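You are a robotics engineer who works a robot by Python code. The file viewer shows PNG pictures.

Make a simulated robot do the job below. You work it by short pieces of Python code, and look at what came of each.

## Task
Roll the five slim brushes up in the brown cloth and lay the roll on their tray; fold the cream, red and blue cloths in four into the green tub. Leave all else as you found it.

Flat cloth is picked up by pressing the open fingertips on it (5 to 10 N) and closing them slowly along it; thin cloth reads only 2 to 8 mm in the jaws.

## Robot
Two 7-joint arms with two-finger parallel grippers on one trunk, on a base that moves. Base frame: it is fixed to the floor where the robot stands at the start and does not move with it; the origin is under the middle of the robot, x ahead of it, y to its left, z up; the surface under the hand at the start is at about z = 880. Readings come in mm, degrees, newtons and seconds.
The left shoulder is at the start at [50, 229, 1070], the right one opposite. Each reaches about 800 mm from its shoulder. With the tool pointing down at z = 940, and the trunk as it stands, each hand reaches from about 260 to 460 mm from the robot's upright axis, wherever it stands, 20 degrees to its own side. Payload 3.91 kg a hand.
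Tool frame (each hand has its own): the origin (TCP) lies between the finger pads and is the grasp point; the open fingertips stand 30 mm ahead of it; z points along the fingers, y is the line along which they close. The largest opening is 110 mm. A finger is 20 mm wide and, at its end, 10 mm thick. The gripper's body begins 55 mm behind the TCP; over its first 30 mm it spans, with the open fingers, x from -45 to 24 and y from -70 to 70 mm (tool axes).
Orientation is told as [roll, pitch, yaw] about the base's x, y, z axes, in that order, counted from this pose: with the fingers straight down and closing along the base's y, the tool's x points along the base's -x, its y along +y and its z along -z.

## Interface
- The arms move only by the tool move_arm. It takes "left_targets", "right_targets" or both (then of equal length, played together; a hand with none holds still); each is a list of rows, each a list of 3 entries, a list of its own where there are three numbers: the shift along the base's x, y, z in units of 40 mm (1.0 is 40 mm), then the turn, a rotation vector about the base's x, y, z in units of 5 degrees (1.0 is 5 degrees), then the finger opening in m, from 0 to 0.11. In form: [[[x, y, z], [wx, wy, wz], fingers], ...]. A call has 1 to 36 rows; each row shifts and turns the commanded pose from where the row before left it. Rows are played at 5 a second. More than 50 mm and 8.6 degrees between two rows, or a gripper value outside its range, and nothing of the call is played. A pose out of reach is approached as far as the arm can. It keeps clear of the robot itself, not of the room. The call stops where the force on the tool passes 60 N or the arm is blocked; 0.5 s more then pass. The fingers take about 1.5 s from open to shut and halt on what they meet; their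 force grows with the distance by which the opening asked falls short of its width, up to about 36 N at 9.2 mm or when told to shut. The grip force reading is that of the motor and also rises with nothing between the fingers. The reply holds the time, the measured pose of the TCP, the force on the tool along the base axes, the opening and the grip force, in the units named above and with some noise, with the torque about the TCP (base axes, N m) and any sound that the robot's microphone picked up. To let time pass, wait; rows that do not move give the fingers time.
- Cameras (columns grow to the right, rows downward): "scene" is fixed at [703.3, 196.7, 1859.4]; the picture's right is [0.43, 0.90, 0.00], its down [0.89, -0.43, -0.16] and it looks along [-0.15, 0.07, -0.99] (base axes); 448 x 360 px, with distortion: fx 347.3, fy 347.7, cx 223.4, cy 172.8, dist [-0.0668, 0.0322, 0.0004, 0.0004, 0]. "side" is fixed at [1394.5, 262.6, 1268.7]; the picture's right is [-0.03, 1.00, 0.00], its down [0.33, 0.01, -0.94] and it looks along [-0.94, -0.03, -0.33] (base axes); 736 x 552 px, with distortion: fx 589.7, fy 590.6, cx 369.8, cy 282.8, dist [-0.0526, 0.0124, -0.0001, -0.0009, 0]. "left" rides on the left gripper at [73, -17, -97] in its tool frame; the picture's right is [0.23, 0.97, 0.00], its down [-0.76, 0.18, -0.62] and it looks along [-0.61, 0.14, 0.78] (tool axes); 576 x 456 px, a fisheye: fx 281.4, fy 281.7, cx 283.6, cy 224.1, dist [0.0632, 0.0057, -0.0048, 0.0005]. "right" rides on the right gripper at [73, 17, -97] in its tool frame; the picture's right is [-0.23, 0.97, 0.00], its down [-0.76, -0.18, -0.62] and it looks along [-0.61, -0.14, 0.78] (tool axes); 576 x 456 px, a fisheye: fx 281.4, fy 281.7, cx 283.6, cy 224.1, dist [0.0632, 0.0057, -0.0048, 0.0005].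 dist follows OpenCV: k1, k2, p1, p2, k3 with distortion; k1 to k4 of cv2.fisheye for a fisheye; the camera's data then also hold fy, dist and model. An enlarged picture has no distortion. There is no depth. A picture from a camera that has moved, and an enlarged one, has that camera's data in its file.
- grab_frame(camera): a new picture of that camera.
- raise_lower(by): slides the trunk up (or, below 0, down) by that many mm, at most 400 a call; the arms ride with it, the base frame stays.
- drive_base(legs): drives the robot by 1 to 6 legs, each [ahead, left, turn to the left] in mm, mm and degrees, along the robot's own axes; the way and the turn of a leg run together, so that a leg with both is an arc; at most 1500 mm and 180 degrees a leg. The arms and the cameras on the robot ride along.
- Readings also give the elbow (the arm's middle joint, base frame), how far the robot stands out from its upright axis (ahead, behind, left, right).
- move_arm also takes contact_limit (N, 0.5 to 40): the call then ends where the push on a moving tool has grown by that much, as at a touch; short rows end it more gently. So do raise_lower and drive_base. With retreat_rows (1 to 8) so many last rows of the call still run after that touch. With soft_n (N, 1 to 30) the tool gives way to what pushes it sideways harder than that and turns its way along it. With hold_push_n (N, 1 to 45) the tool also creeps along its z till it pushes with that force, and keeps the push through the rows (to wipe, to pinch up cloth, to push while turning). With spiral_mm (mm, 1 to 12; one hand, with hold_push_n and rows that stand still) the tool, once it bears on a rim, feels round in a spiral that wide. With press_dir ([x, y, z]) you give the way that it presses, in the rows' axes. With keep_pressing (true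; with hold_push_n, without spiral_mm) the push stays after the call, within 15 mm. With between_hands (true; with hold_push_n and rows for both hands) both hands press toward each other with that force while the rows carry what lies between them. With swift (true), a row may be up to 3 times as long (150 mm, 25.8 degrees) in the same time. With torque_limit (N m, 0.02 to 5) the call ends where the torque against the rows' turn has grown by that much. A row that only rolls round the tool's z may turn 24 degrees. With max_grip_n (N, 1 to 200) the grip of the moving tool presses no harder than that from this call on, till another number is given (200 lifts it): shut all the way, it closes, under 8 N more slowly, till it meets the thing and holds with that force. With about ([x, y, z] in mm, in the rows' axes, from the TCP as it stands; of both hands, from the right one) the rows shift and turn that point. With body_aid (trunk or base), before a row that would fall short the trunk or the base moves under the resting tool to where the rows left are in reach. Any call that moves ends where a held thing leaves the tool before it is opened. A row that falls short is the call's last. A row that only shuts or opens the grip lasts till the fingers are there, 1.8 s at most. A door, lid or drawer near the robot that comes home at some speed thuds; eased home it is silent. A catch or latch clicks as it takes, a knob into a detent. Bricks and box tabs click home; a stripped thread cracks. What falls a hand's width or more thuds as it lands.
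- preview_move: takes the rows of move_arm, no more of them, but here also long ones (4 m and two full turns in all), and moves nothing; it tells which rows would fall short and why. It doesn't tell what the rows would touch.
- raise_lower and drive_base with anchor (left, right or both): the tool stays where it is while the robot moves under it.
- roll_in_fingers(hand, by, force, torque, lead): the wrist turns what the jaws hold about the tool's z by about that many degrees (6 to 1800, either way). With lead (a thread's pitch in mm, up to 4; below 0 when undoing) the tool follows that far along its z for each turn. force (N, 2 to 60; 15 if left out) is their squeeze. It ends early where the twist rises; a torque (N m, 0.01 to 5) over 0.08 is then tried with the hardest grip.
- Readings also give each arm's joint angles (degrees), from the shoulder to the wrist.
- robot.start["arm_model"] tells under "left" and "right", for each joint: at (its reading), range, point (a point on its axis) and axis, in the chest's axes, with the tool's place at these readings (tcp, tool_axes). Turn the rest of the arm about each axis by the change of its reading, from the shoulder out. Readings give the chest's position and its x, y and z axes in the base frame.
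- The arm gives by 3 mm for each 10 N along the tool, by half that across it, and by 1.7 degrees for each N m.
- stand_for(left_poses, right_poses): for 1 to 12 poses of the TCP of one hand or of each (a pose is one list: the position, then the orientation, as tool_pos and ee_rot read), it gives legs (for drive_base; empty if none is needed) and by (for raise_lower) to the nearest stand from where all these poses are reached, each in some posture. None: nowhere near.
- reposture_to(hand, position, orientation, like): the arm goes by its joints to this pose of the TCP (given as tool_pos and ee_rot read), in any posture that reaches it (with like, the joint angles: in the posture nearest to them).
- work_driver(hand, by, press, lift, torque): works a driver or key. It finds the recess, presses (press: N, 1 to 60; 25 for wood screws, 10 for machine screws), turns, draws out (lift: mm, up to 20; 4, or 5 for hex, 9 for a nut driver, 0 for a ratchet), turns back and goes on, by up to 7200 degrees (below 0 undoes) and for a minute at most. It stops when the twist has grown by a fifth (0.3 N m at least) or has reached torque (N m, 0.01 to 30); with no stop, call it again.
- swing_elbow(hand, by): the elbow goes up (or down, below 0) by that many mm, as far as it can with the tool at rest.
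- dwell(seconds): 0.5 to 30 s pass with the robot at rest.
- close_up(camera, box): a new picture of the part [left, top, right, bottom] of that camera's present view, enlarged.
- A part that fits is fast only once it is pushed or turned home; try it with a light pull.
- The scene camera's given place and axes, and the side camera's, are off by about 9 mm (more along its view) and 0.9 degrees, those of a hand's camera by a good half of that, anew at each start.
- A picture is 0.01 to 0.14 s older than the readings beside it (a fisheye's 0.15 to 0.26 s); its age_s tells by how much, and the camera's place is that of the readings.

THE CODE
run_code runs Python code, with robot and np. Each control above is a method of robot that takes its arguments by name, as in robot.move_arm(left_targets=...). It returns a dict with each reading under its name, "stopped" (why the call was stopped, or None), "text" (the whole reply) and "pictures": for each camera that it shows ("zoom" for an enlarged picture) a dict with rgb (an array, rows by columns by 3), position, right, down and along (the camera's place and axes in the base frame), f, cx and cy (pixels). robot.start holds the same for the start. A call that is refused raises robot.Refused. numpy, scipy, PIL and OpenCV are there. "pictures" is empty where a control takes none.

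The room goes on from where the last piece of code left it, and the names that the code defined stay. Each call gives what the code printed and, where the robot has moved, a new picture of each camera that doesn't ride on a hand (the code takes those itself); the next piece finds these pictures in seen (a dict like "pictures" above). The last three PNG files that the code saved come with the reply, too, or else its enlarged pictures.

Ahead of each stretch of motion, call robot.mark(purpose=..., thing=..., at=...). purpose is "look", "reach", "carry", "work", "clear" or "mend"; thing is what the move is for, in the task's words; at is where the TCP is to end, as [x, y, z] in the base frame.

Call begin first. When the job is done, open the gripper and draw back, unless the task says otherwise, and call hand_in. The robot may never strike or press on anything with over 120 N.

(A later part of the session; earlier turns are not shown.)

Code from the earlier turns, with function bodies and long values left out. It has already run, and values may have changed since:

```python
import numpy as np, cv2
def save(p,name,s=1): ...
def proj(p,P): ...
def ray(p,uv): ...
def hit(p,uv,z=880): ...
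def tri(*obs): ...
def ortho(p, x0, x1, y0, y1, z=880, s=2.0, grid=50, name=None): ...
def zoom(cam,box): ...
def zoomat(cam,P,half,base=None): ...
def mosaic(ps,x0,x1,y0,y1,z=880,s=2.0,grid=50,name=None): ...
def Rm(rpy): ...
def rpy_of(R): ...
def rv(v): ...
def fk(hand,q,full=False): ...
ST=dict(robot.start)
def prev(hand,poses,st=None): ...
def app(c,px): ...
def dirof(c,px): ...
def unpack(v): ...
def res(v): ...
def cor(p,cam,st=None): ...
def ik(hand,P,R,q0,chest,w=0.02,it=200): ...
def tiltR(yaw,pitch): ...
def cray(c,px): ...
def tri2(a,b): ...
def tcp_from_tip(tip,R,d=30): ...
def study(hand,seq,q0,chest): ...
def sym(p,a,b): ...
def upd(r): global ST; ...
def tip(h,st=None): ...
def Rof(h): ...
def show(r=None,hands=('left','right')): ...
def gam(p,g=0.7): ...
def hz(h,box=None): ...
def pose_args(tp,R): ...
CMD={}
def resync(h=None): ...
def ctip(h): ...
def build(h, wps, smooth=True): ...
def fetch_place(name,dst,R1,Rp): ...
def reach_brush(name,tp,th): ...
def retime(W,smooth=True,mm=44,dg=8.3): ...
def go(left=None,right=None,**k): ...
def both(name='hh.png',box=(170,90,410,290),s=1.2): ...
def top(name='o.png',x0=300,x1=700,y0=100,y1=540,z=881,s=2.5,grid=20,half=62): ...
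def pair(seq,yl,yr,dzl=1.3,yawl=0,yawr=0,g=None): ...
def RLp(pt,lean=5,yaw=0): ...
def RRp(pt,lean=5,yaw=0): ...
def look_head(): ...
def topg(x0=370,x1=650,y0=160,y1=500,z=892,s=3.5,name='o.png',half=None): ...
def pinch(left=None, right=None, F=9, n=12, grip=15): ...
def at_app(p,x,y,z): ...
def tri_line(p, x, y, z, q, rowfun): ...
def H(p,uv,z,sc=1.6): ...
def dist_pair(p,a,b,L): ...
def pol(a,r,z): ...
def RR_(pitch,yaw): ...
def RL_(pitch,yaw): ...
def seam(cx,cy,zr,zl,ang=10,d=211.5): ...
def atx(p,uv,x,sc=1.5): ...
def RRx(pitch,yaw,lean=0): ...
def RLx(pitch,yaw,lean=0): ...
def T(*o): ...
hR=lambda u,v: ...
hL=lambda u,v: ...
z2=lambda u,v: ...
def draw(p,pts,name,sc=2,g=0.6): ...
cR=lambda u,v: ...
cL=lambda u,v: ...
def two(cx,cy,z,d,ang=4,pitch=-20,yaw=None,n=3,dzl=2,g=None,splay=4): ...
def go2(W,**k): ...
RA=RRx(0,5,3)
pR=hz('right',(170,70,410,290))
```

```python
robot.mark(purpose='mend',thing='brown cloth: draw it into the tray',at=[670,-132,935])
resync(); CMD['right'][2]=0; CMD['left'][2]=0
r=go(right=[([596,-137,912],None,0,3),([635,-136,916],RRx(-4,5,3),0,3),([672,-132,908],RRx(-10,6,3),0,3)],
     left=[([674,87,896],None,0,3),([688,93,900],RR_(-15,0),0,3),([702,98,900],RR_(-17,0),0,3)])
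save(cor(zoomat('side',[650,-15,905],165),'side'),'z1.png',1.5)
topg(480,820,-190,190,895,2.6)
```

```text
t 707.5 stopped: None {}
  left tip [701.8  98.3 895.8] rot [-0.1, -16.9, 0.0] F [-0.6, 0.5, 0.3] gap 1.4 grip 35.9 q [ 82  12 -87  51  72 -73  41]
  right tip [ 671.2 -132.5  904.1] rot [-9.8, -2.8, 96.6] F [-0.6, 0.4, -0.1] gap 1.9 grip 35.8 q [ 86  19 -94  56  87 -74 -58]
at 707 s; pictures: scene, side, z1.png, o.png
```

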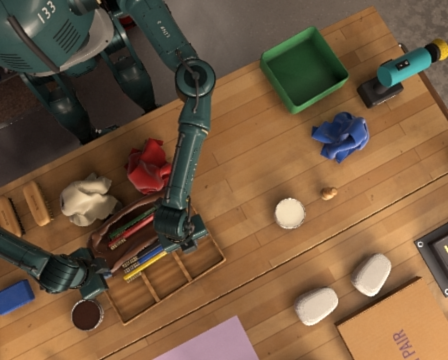

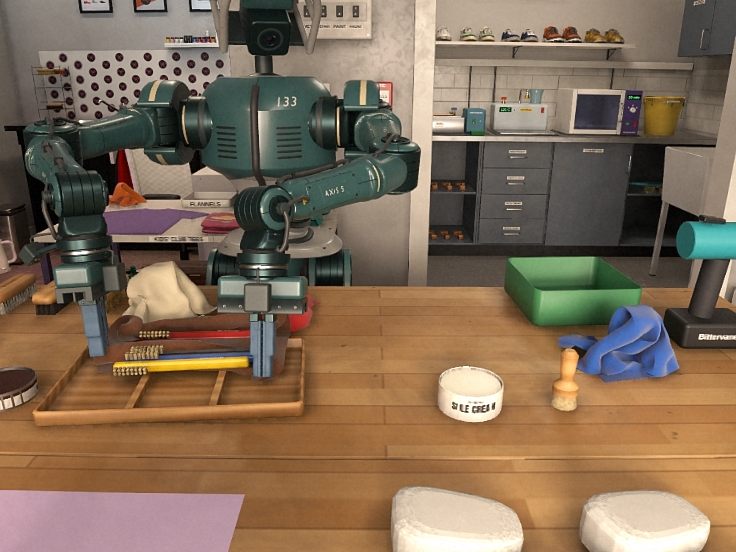

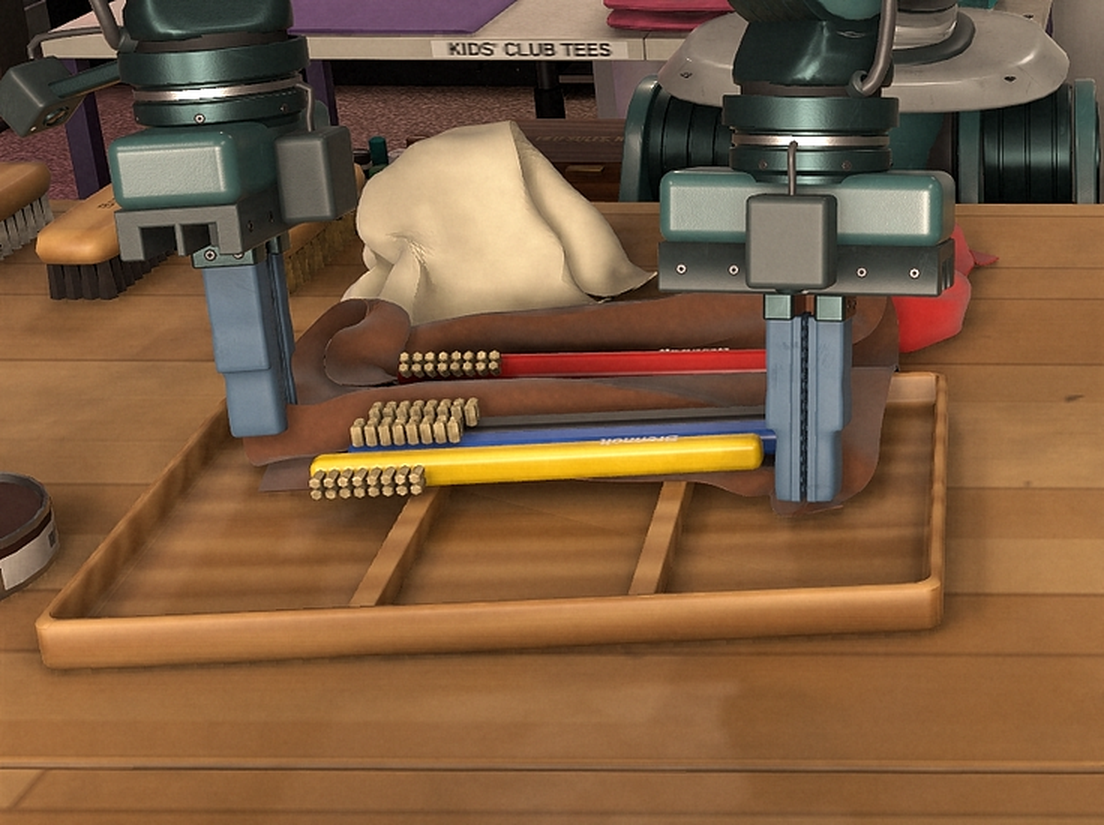

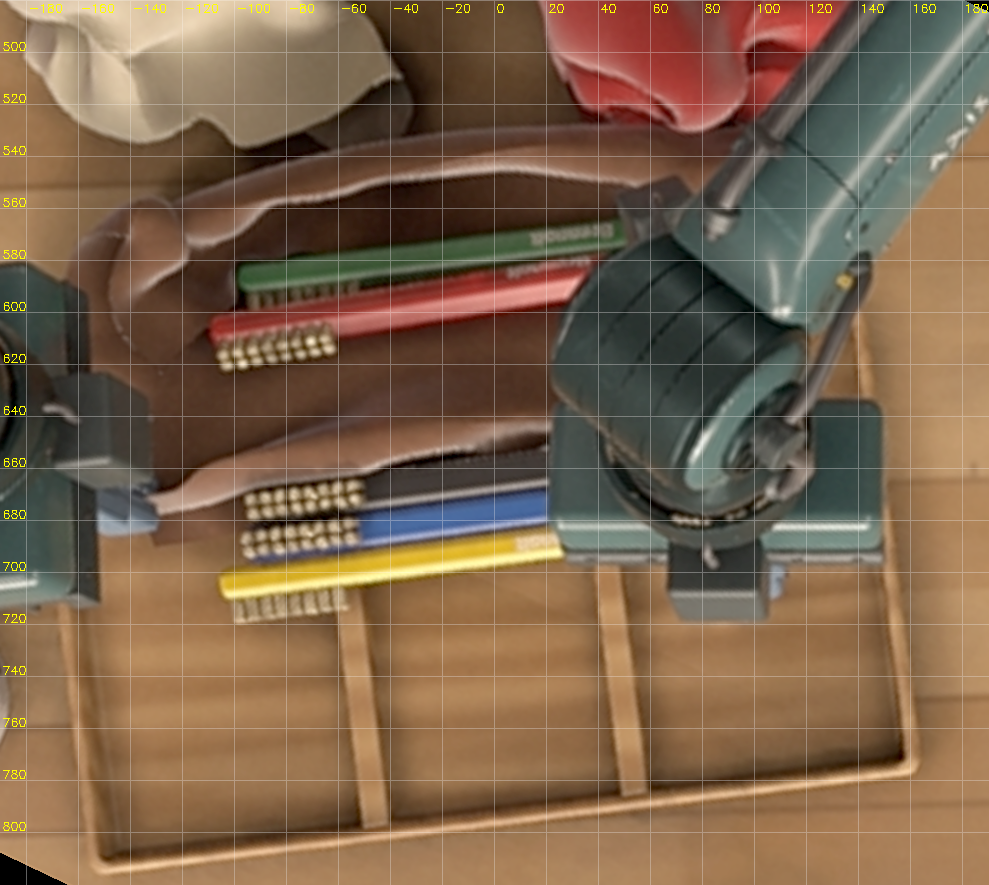

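```python
robot.mark(purpose='mend',thing='yellow, blue and black brushes',at=[668,-25,975])
resync(); CMD['right'][2]=0; CMD['left'][2]=0
LA=rv([-14,0,0])@RR_(-17,0); print(np.round(LA[:,2],2))
r=go(right=[([660,-132,897],None,0,2),([659,-132,899],None,26,3),([660,-125,940],None,40,3),([672,-28,950],RRx(-10,8,3),54,5)],
     left=[([702,98,896],None,0,5),([704,101,897],LA,0,8)])
pR=hz('right',(170,70,410,290)); save(pR,'hh.png',1.5)
sd=cor(zoomat('side',[650,-15,905],165),'side'); save(sd,'z1.png',1.5)
mosaic([pR],560,760,-170,60,903,4,10,'o.png')
```

```text
[ 0.3 -0.2 -0.9]
t 715.6 stopped: None {}
  left tip [703.6 101.5 897.2] rot [-14.5, -16.4, 4.3] F [-0.9, 0.8, 0.1] gap 1.4 grip 36.0 q [ 78  19 -79  54  78 -67  36]
  right tip [672.  -27.8 949. ] rot [-10.0, -3.0, 98.4] F [0.3, -0.1, -0.2] gap 54.1 grip 0.0 q [ 91   3 -94  44  90 -78 -56]
at 716 s; pictures: scene, side, hh.png, z1.png, o.png
```

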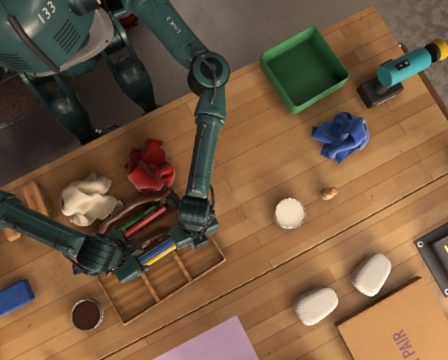

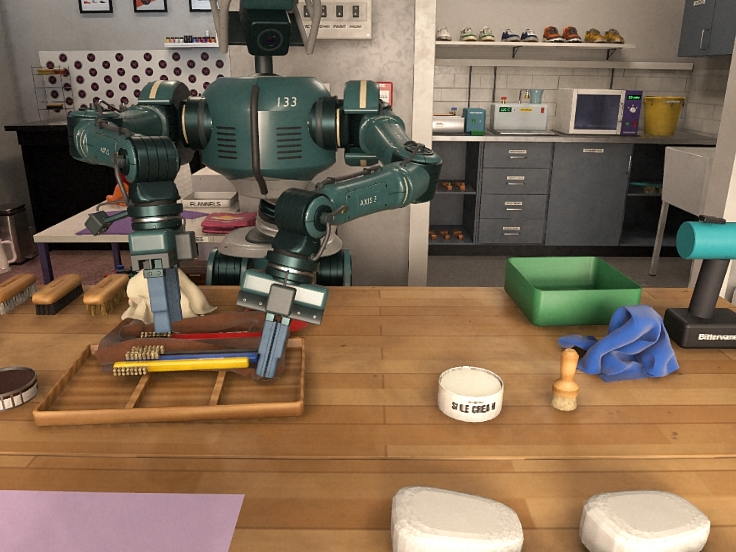

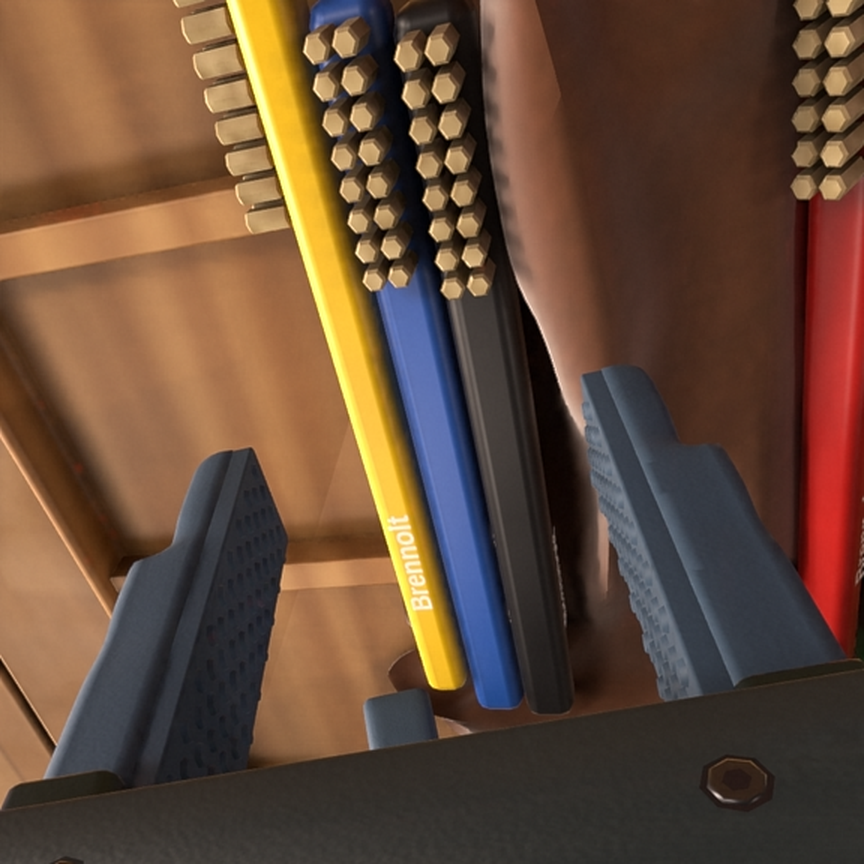

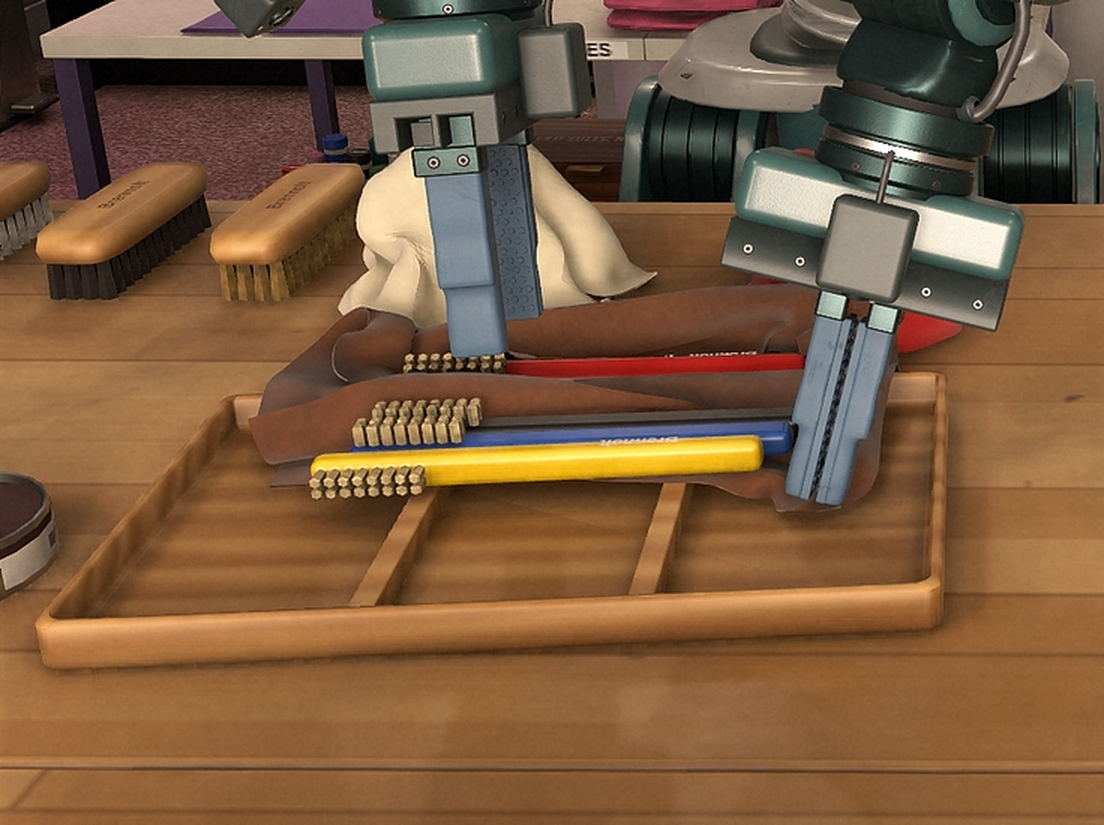

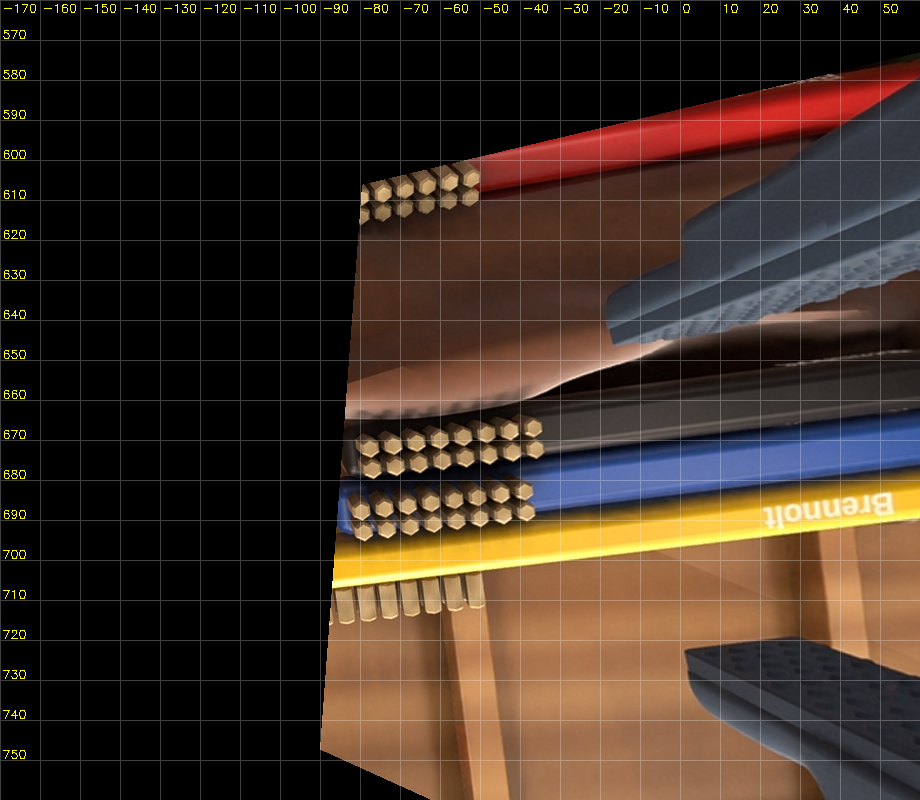

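```python
robot.mark(purpose='mend',thing='yellow, blue and black brushes',at=[672,-13,926])
RA=RRx(-10,7,2)
r=go(right=[([688,-11,919],RA,48,3),([677.5,-12,916],RA,48,2),([677.5,-12,897],RA,48,3)],smooth=False)
pR=hz('right',(170,70,410,290)); save(pR,'hh.png',1.3)
```

```text
t 718.4 stopped: None {}
  right tip [677.7 -11.9 896.2] rot [-9.9, -1.9, 97.1] F [0.0, -0.5, 0.0] gap 47.9 grip 0.1 q [ 85  -4 -94  34  87 -74 -58]
at 719 s; pictures: scene, side, hh.png
```

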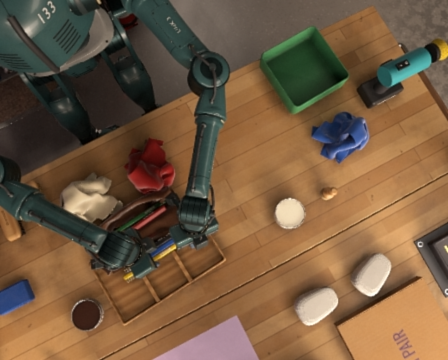

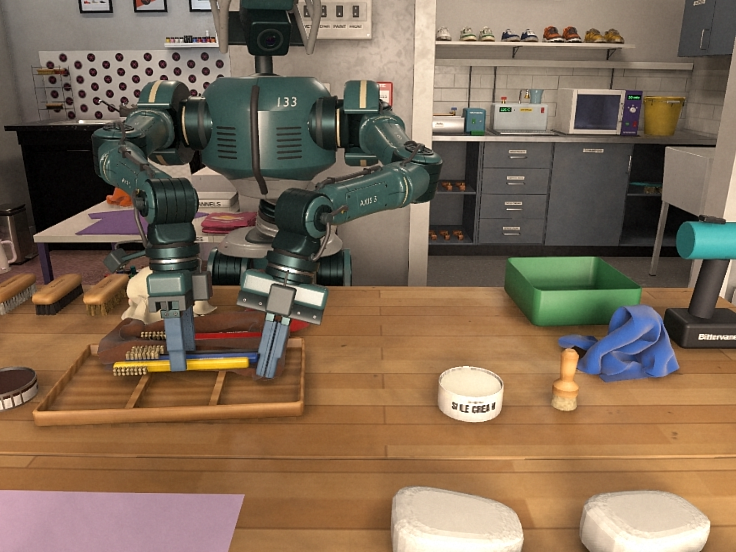

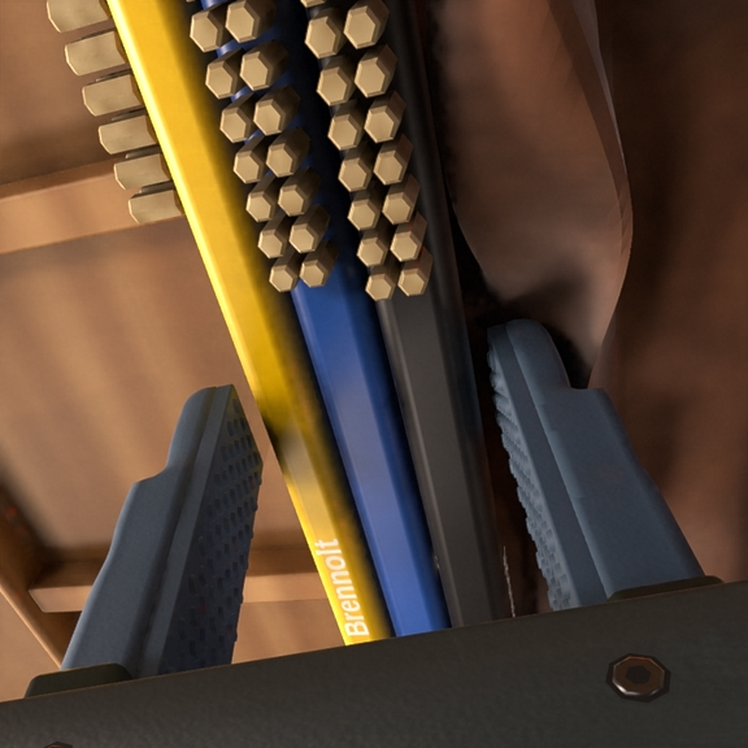

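```python
r=go(right=[([677,-12,895],RA,25,1),(None,None,25,2)],smooth=False,max_grip_n=14)
print(ST['right_finger_gap'],ST['right_grasp_force'])
r=go(right=[([675,-12,928],RA,25,4)])
pR=hz('right',(150,50,430,330)); save(pR,'hh.png',1.3)
sd=cor(zoomat('side',[650,-15,905],165),'side'); save(sd,'z1.png',1.5)
```

```text
t 719.4 stopped: None {}
  right tip [677.9 -11.9 895.7] rot [-10.0, -1.9, 97.0] F [0.1, -0.2, 2.1] gap 41.0 grip 12.0 q [ 85  -4 -94  34  87 -74 -58]
41.0 12.0
t 720.5 stopped: None {}
  right tip [675.5 -11.9 927.7] rot [-10.0, -1.9, 97.1] F [0.0, -0.1, -0.7] gap 40.6 grip 11.2 q [ 88  -2 -93  38  87 -78 -56]
at 721 s; pictures: scene, side, hh.png, z1.png
```

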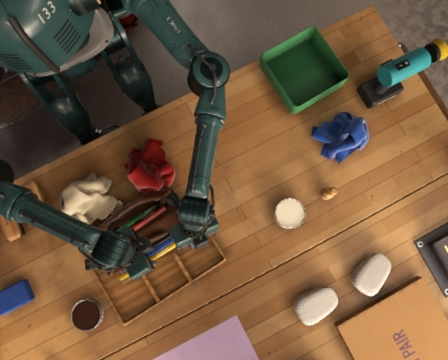

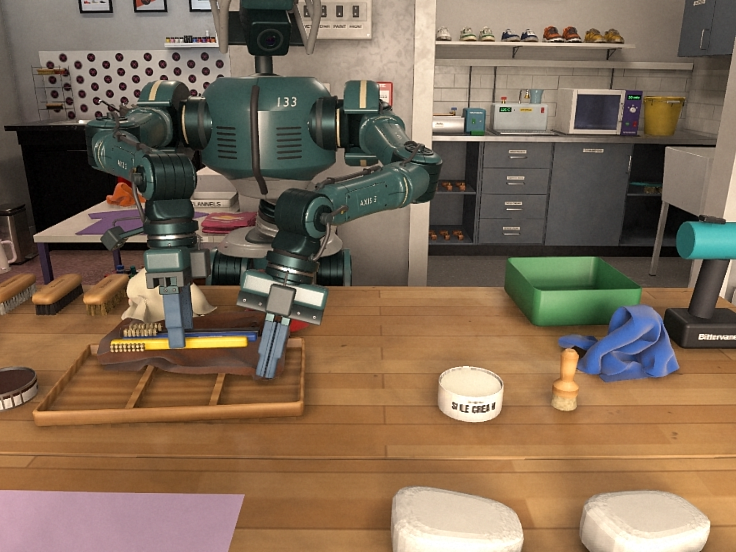

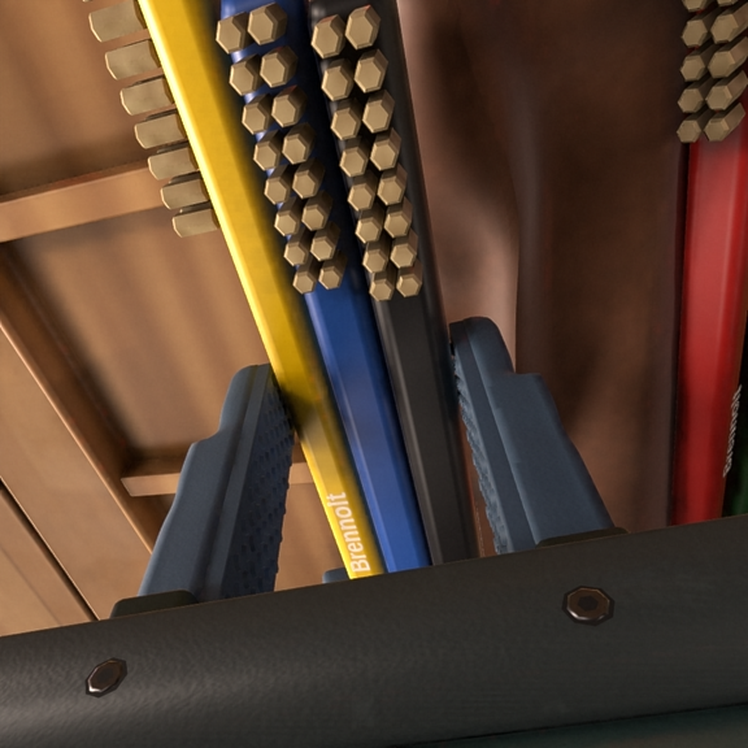

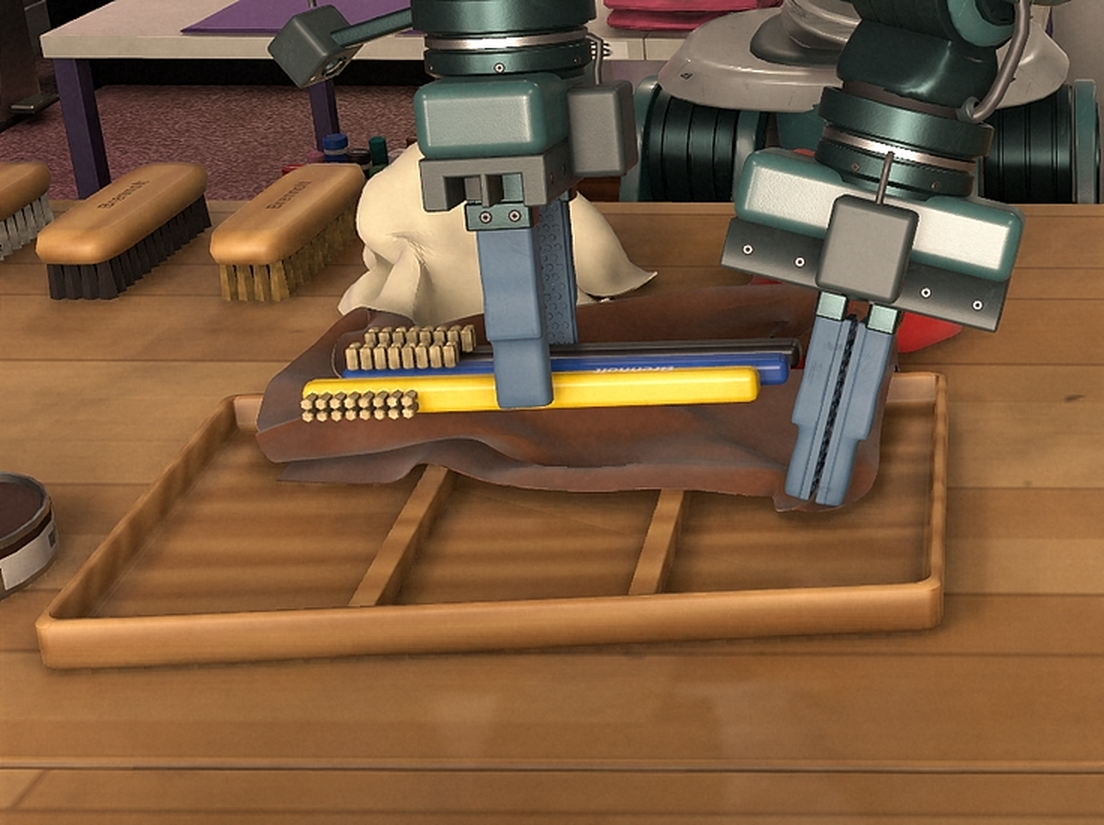

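```python
robot.mark(purpose='carry',thing='yellow, blue and black brushes',at=[645,-15,933])
RA=RRx(-6,7,2)
r=go(right=[([652,-14,926],RA,25,3),([647,-15,903],RA,25,3)])
r=go(right=[([647,-15,903],RA,49,1)],smooth=False)
robot.mark(purpose='reach',thing='red and green brushes',at=[592,-15,975])
r=go(right=[([644,-15,935],RA,49,3),([594,-15,948],RRx(0,9,2),46,4)],max_grip_n=200)
pR=hz('right',(150,50,430,330)); save(pR,'hh.png',1.5)
sd=cor(zoomat('side',[630,-15,905],165),'side'); save(sd,'z1.png',1.5)
mosaic([pR],520,720,-170,60,900,4,10,'o.png')
```

```text
t 722.8 stopped: None {}
  right tip [647.4 -15.3 902.6] rot [-6.0, -2.1, 96.9] F [0.5, -0.6, -1.0] gap 40.3 grip 12.6 q [ 87   1 -95  45  89 -78 -52]
t 723.5 stopped: None {}
  right tip [647.3 -14.9 902.4] rot [-6.0, -2.1, 96.9] F [0.1, -0.2, -0.1] gap 49.1 grip 0.0 q [ 87   1 -95  45  89 -78 -52]
t 725.4 stopped: None {}
  right tip [594. -15. 947.] rot [0.4, -2.0, 98.7] F [0.5, -0.1, -0.4] gap 46.2 grip 0.1 q [ 91   6 -93  59  94 -87 -46]
at 726 s; pictures: scene, side, hh.png, z1.png, o.png
```

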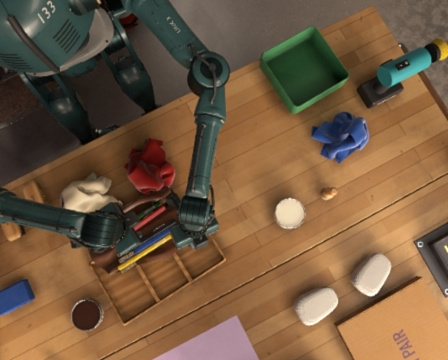

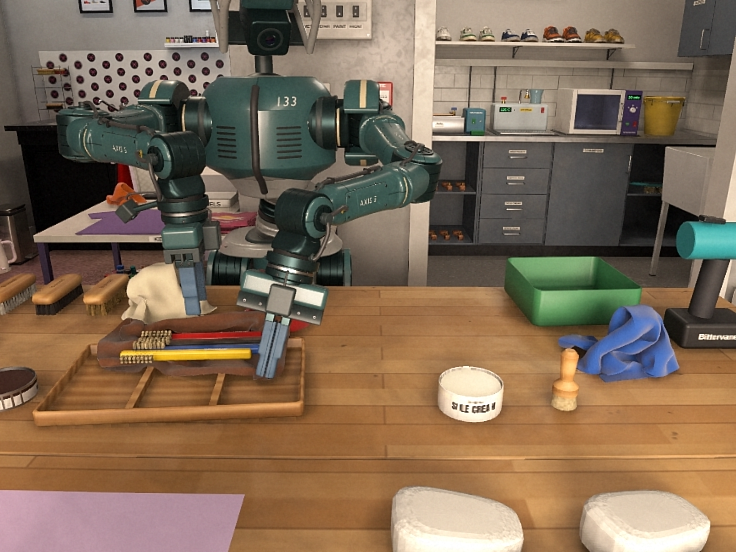

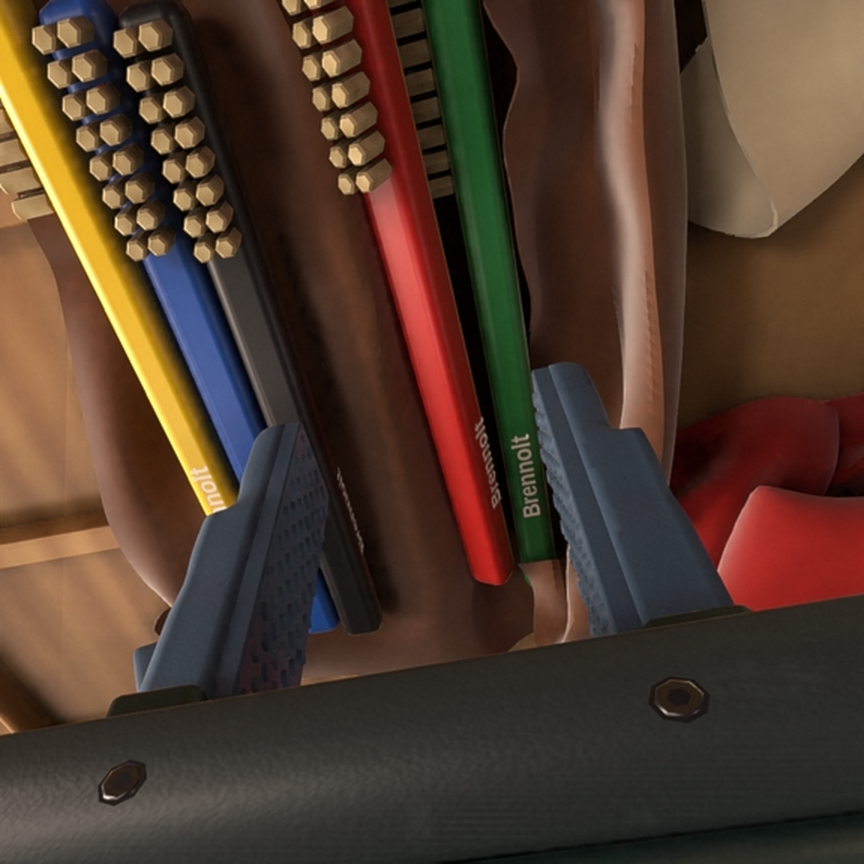

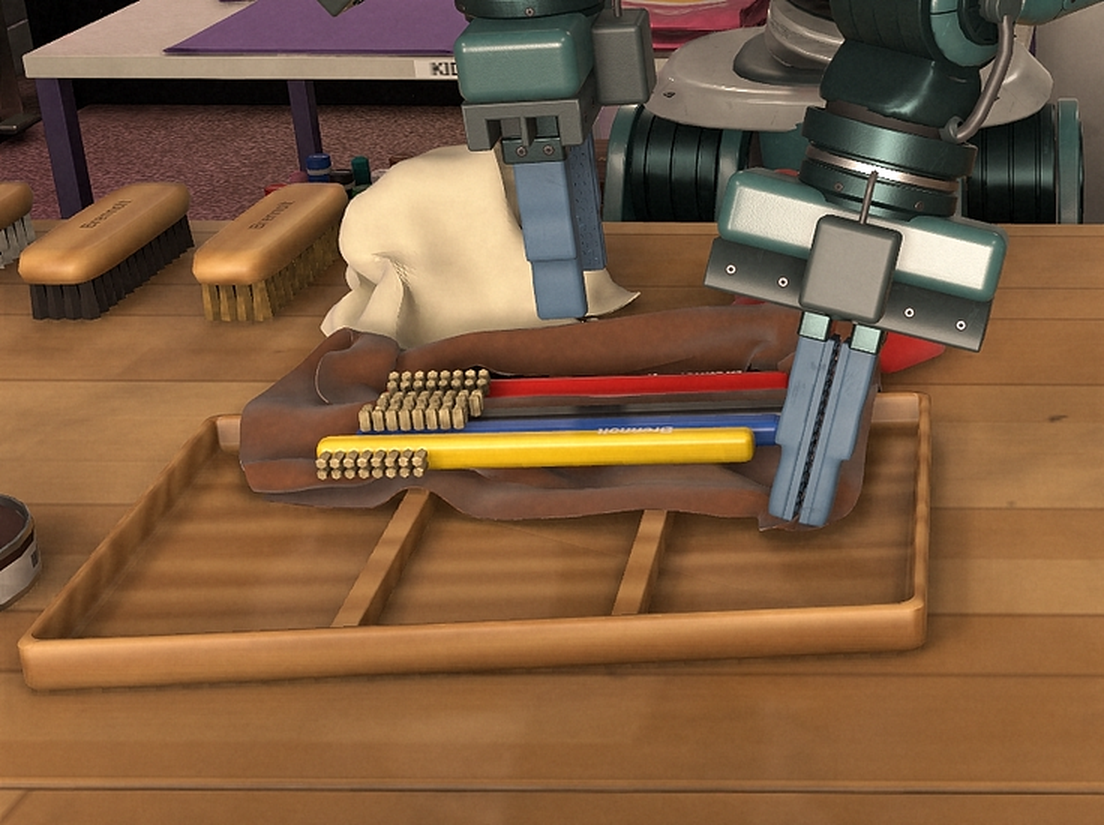

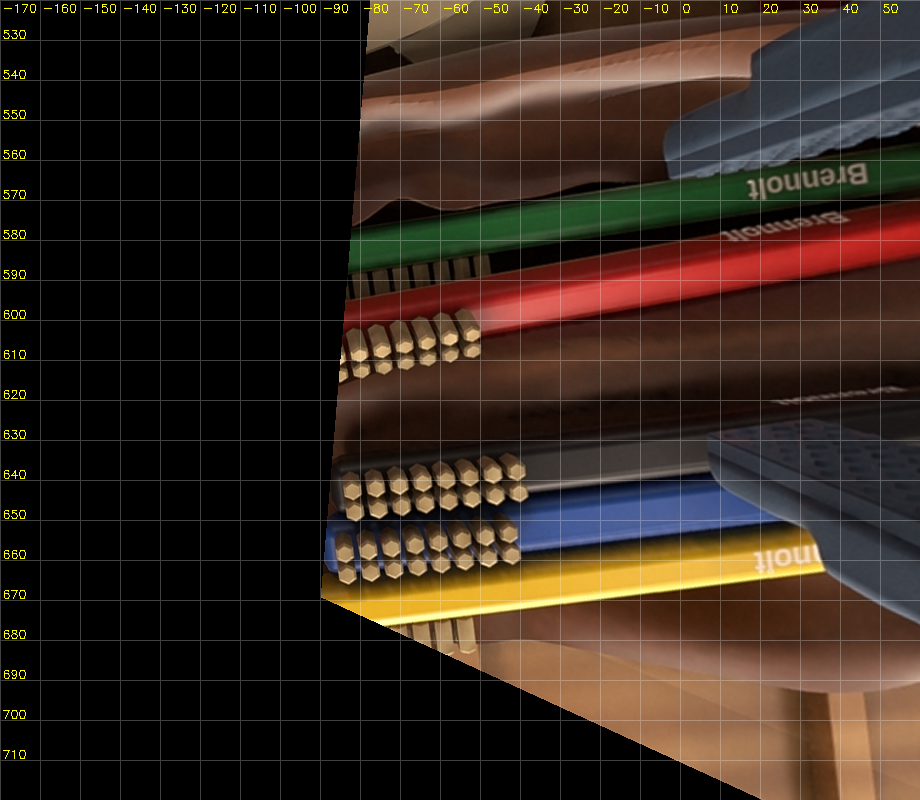

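```python
RA=RRx(-17,9,2)
r=go(right=[([583,-13,915],RA,37,3),([584,-13,889],RA,37,3)])
pR=hz('right',(150,50,430,330)); save(pR,'hh.png',1.4)
```

```text
t 727.6 stopped: None {}
  right tip [583.5 -12.4 893.2] rot [-17.2, -1.8, 99.6] F [-2.8, -1.7, 8.3] gap 37.2 grip 0.1 q [  89   15 -101   83   75  -69  -27]
at 728 s; pictures: scene, side, hh.png
```

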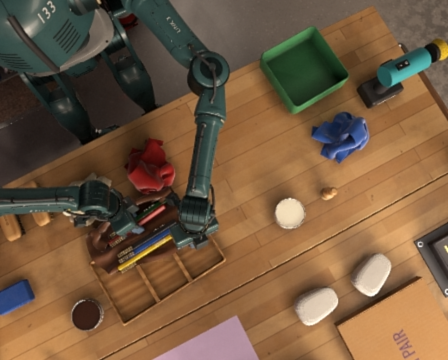

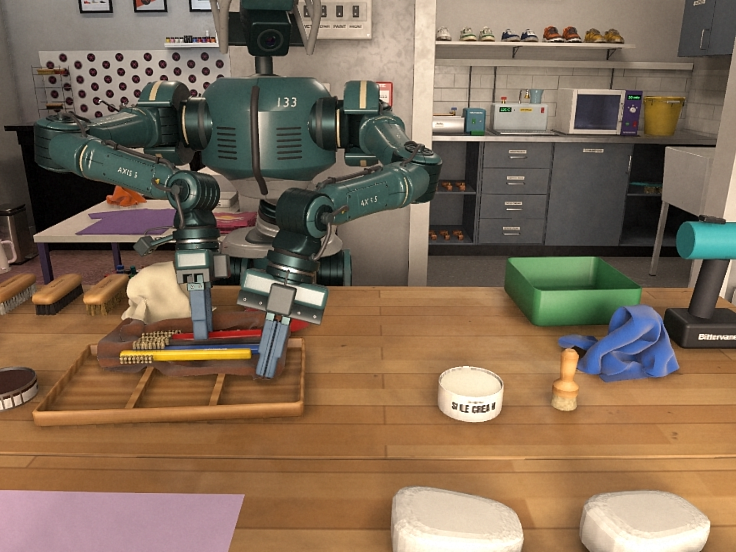

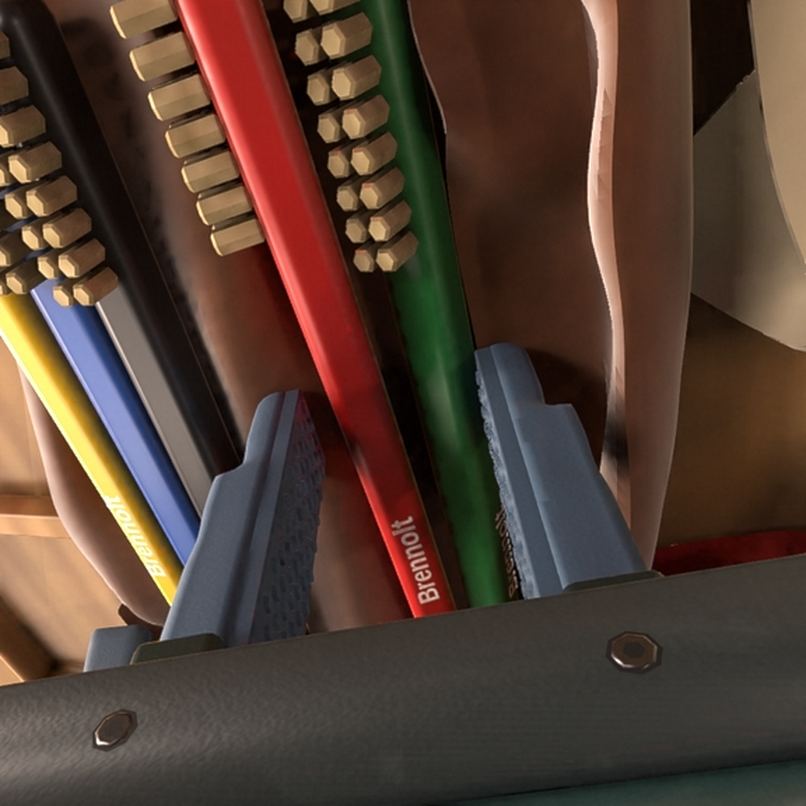

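```python
r=go(right=[([582,-13,892],RA,10,1),(None,None,10,2)],smooth=False,max_grip_n=14)
print(ST['right_finger_gap'],ST['right_grasp_force'])
r=go(right=[([584,-13,930],RRx(-10,8,2),10,4)])
pR=hz('right',(150,50,430,330)); save(pR,'hh.png',1.3)
sd=cor(zoomat('side',[630,-15,905],165),'side'); save(sd,'z1.png',1.5)
```

```text
t 728.8 stopped: None {}
  right tip [582.7 -13.  893. ] rot [-17.3, -2.1, 99.5] F [-0.2, 0.1, 3.4] gap 26.2 grip 11.7 q [  89   15 -100   83   75  -69  -27]
26.2 11.7
t 730.0 stopped: None {}
  right tip [583.9 -12.7 929.5] rot [-9.7, -2.1, 98.5] F [0.0, -0.4, -0.8] gap 26.2 grip 11.9 q [ 91  13 -96  76  86 -77 -34]
at 730 s; pictures: scene, side, hh.png, z1.png
```

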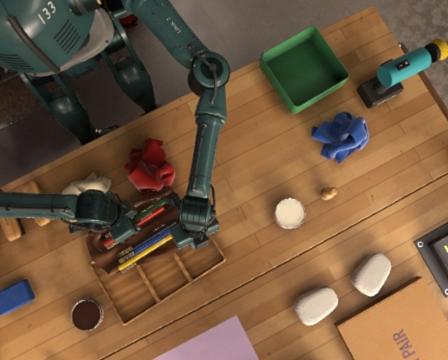

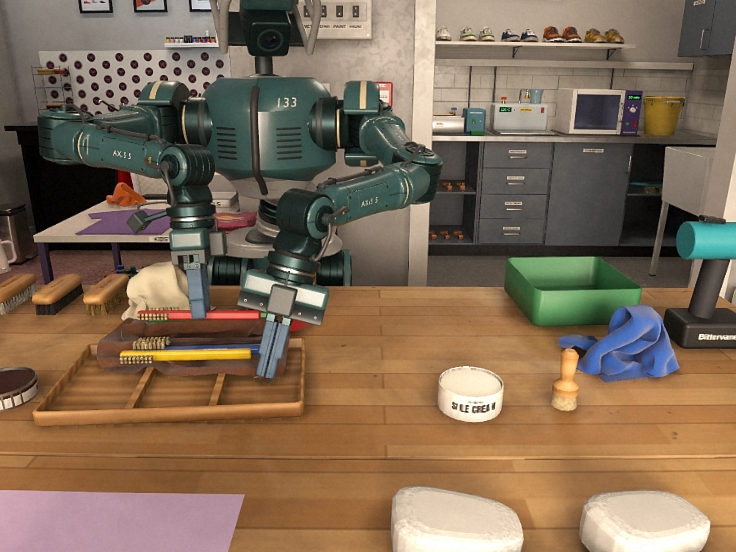

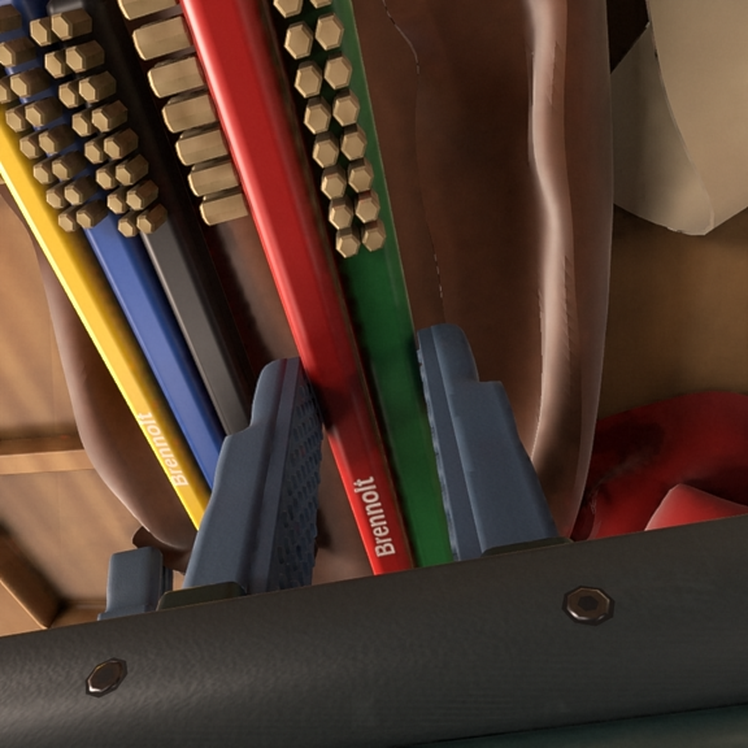

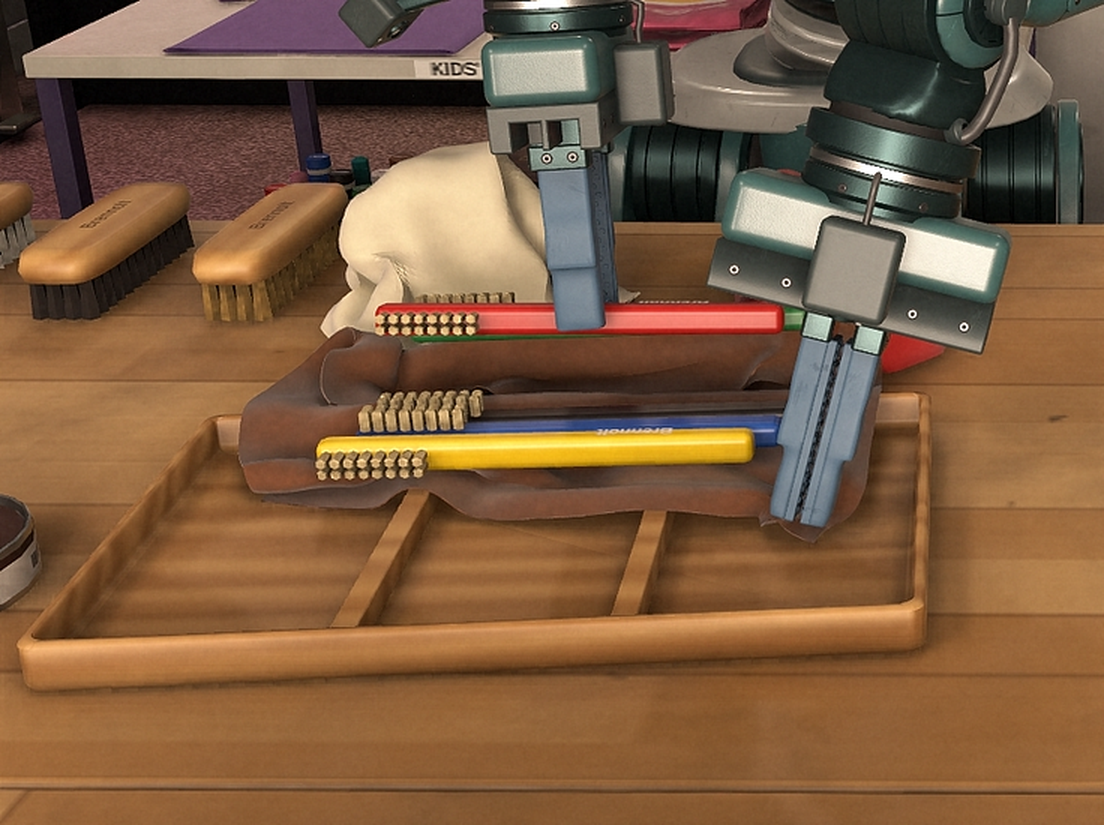

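```python
robot.mark(purpose='carry',thing='red and green brushes',at=[644,-11,949])
RA=RRx(-7,7,-1)
r=go(right=[([635,-12,936],RA,10,3),([646,-11,930],RA,10,2),([646,-11,920],RA,10,2)])
print(ST['right_contact_force'])
sd=cor(zoomat('side',[640,-15,905],140),'side'); save(sd,'z1.png',1.5)
```

```text
t 732.4 stopped: None {}
  right tip [646.2 -11.  924.3] rot [-6.9, 0.8, 96.9] F [0.5, -1.0, 8.4] gap 26.2 grip 11.7 q [ 90   0 -97  46  89 -80 -50]
[0.5, -1.0, 8.4]
at 733 s; pictures: scene, side, z1.png
```

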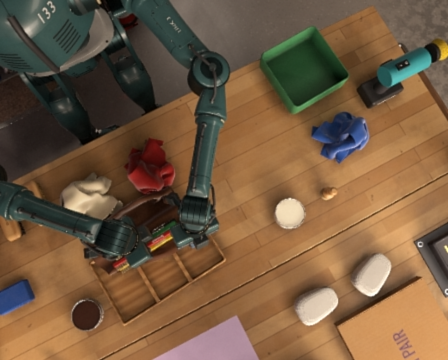

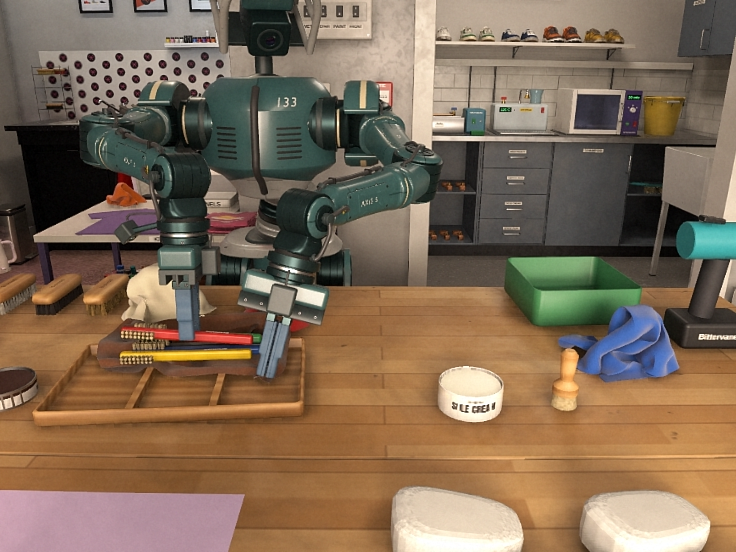

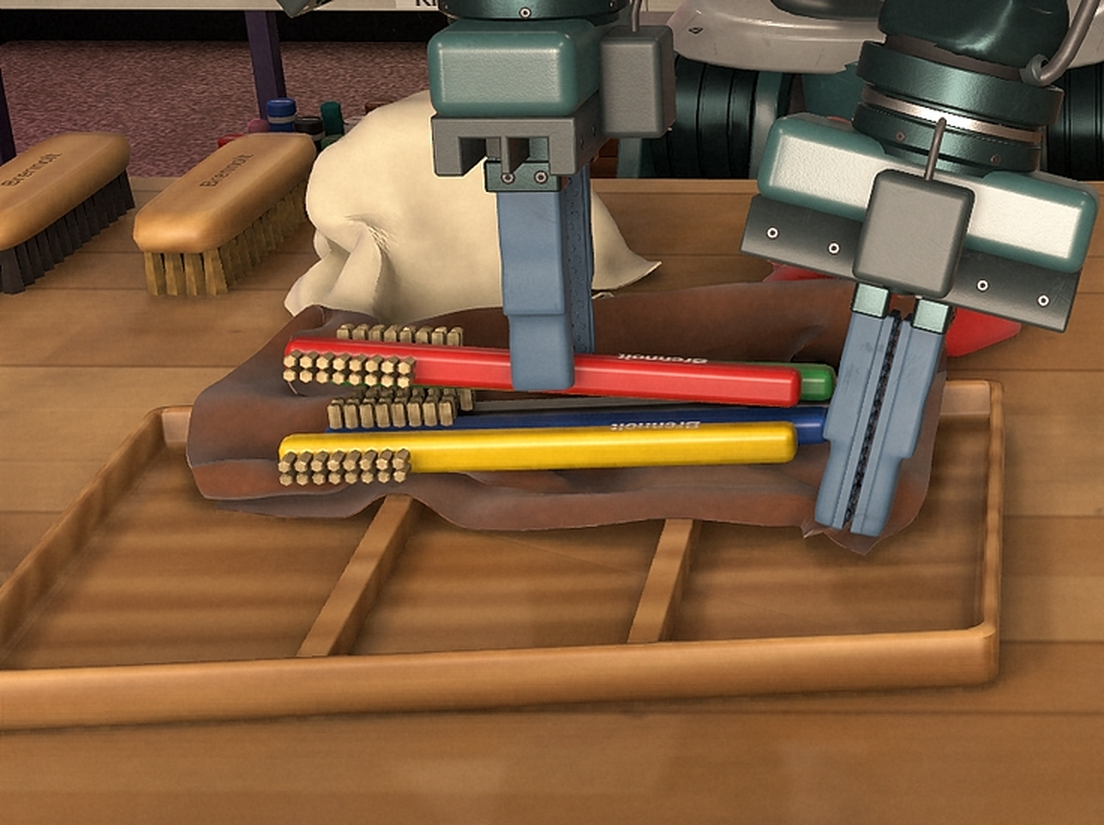

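```python
robot.mark(purpose='clear',thing='red and green brushes',at=[646,-11,975])
r=go(right=[([646,-11,923],RA,34,1),([646,-11,923],RA,34,1)],smooth=False)
robot.mark(purpose='reach',thing='far right corner of the brown cloth',at=[680,-125,975])
r=go(right=[([646,-14,955],RA,36,3),([675,-95,962],RR_(-12,45),34,6),([690,-125,950],RR_(-16,6),32,5)],max_grip_n=200)
pR=hz('right',(190,50,400,260)); save(pR,'hh.png',1.5)
sd=cor(zoomat('side',[670,-15,905],150),'side'); save(sd,'z1.png',1.5)
topg(500,800,-190,190,900,2.6)
```

```text
t 733.3 stopped: None {}
  right tip [646.2 -10.8 921.8] rot [-6.9, 0.8, 96.9] F [0.3, -0.1, -0.1] gap 34.2 grip 0.0 q [ 89   0 -97  46  89 -80 -50]
t 737.5 stopped: None {}
  right tip [ 690.8 -125.1  949.1] rot [0.0, -16.1, 6.1] F [0.1, -0.4, -0.2] gap 31.3 grip 0.1 q [ 92  18 -95  59  84 -73  36]
at 738 s; pictures: scene, side, hh.png, z1.png, o.png
```

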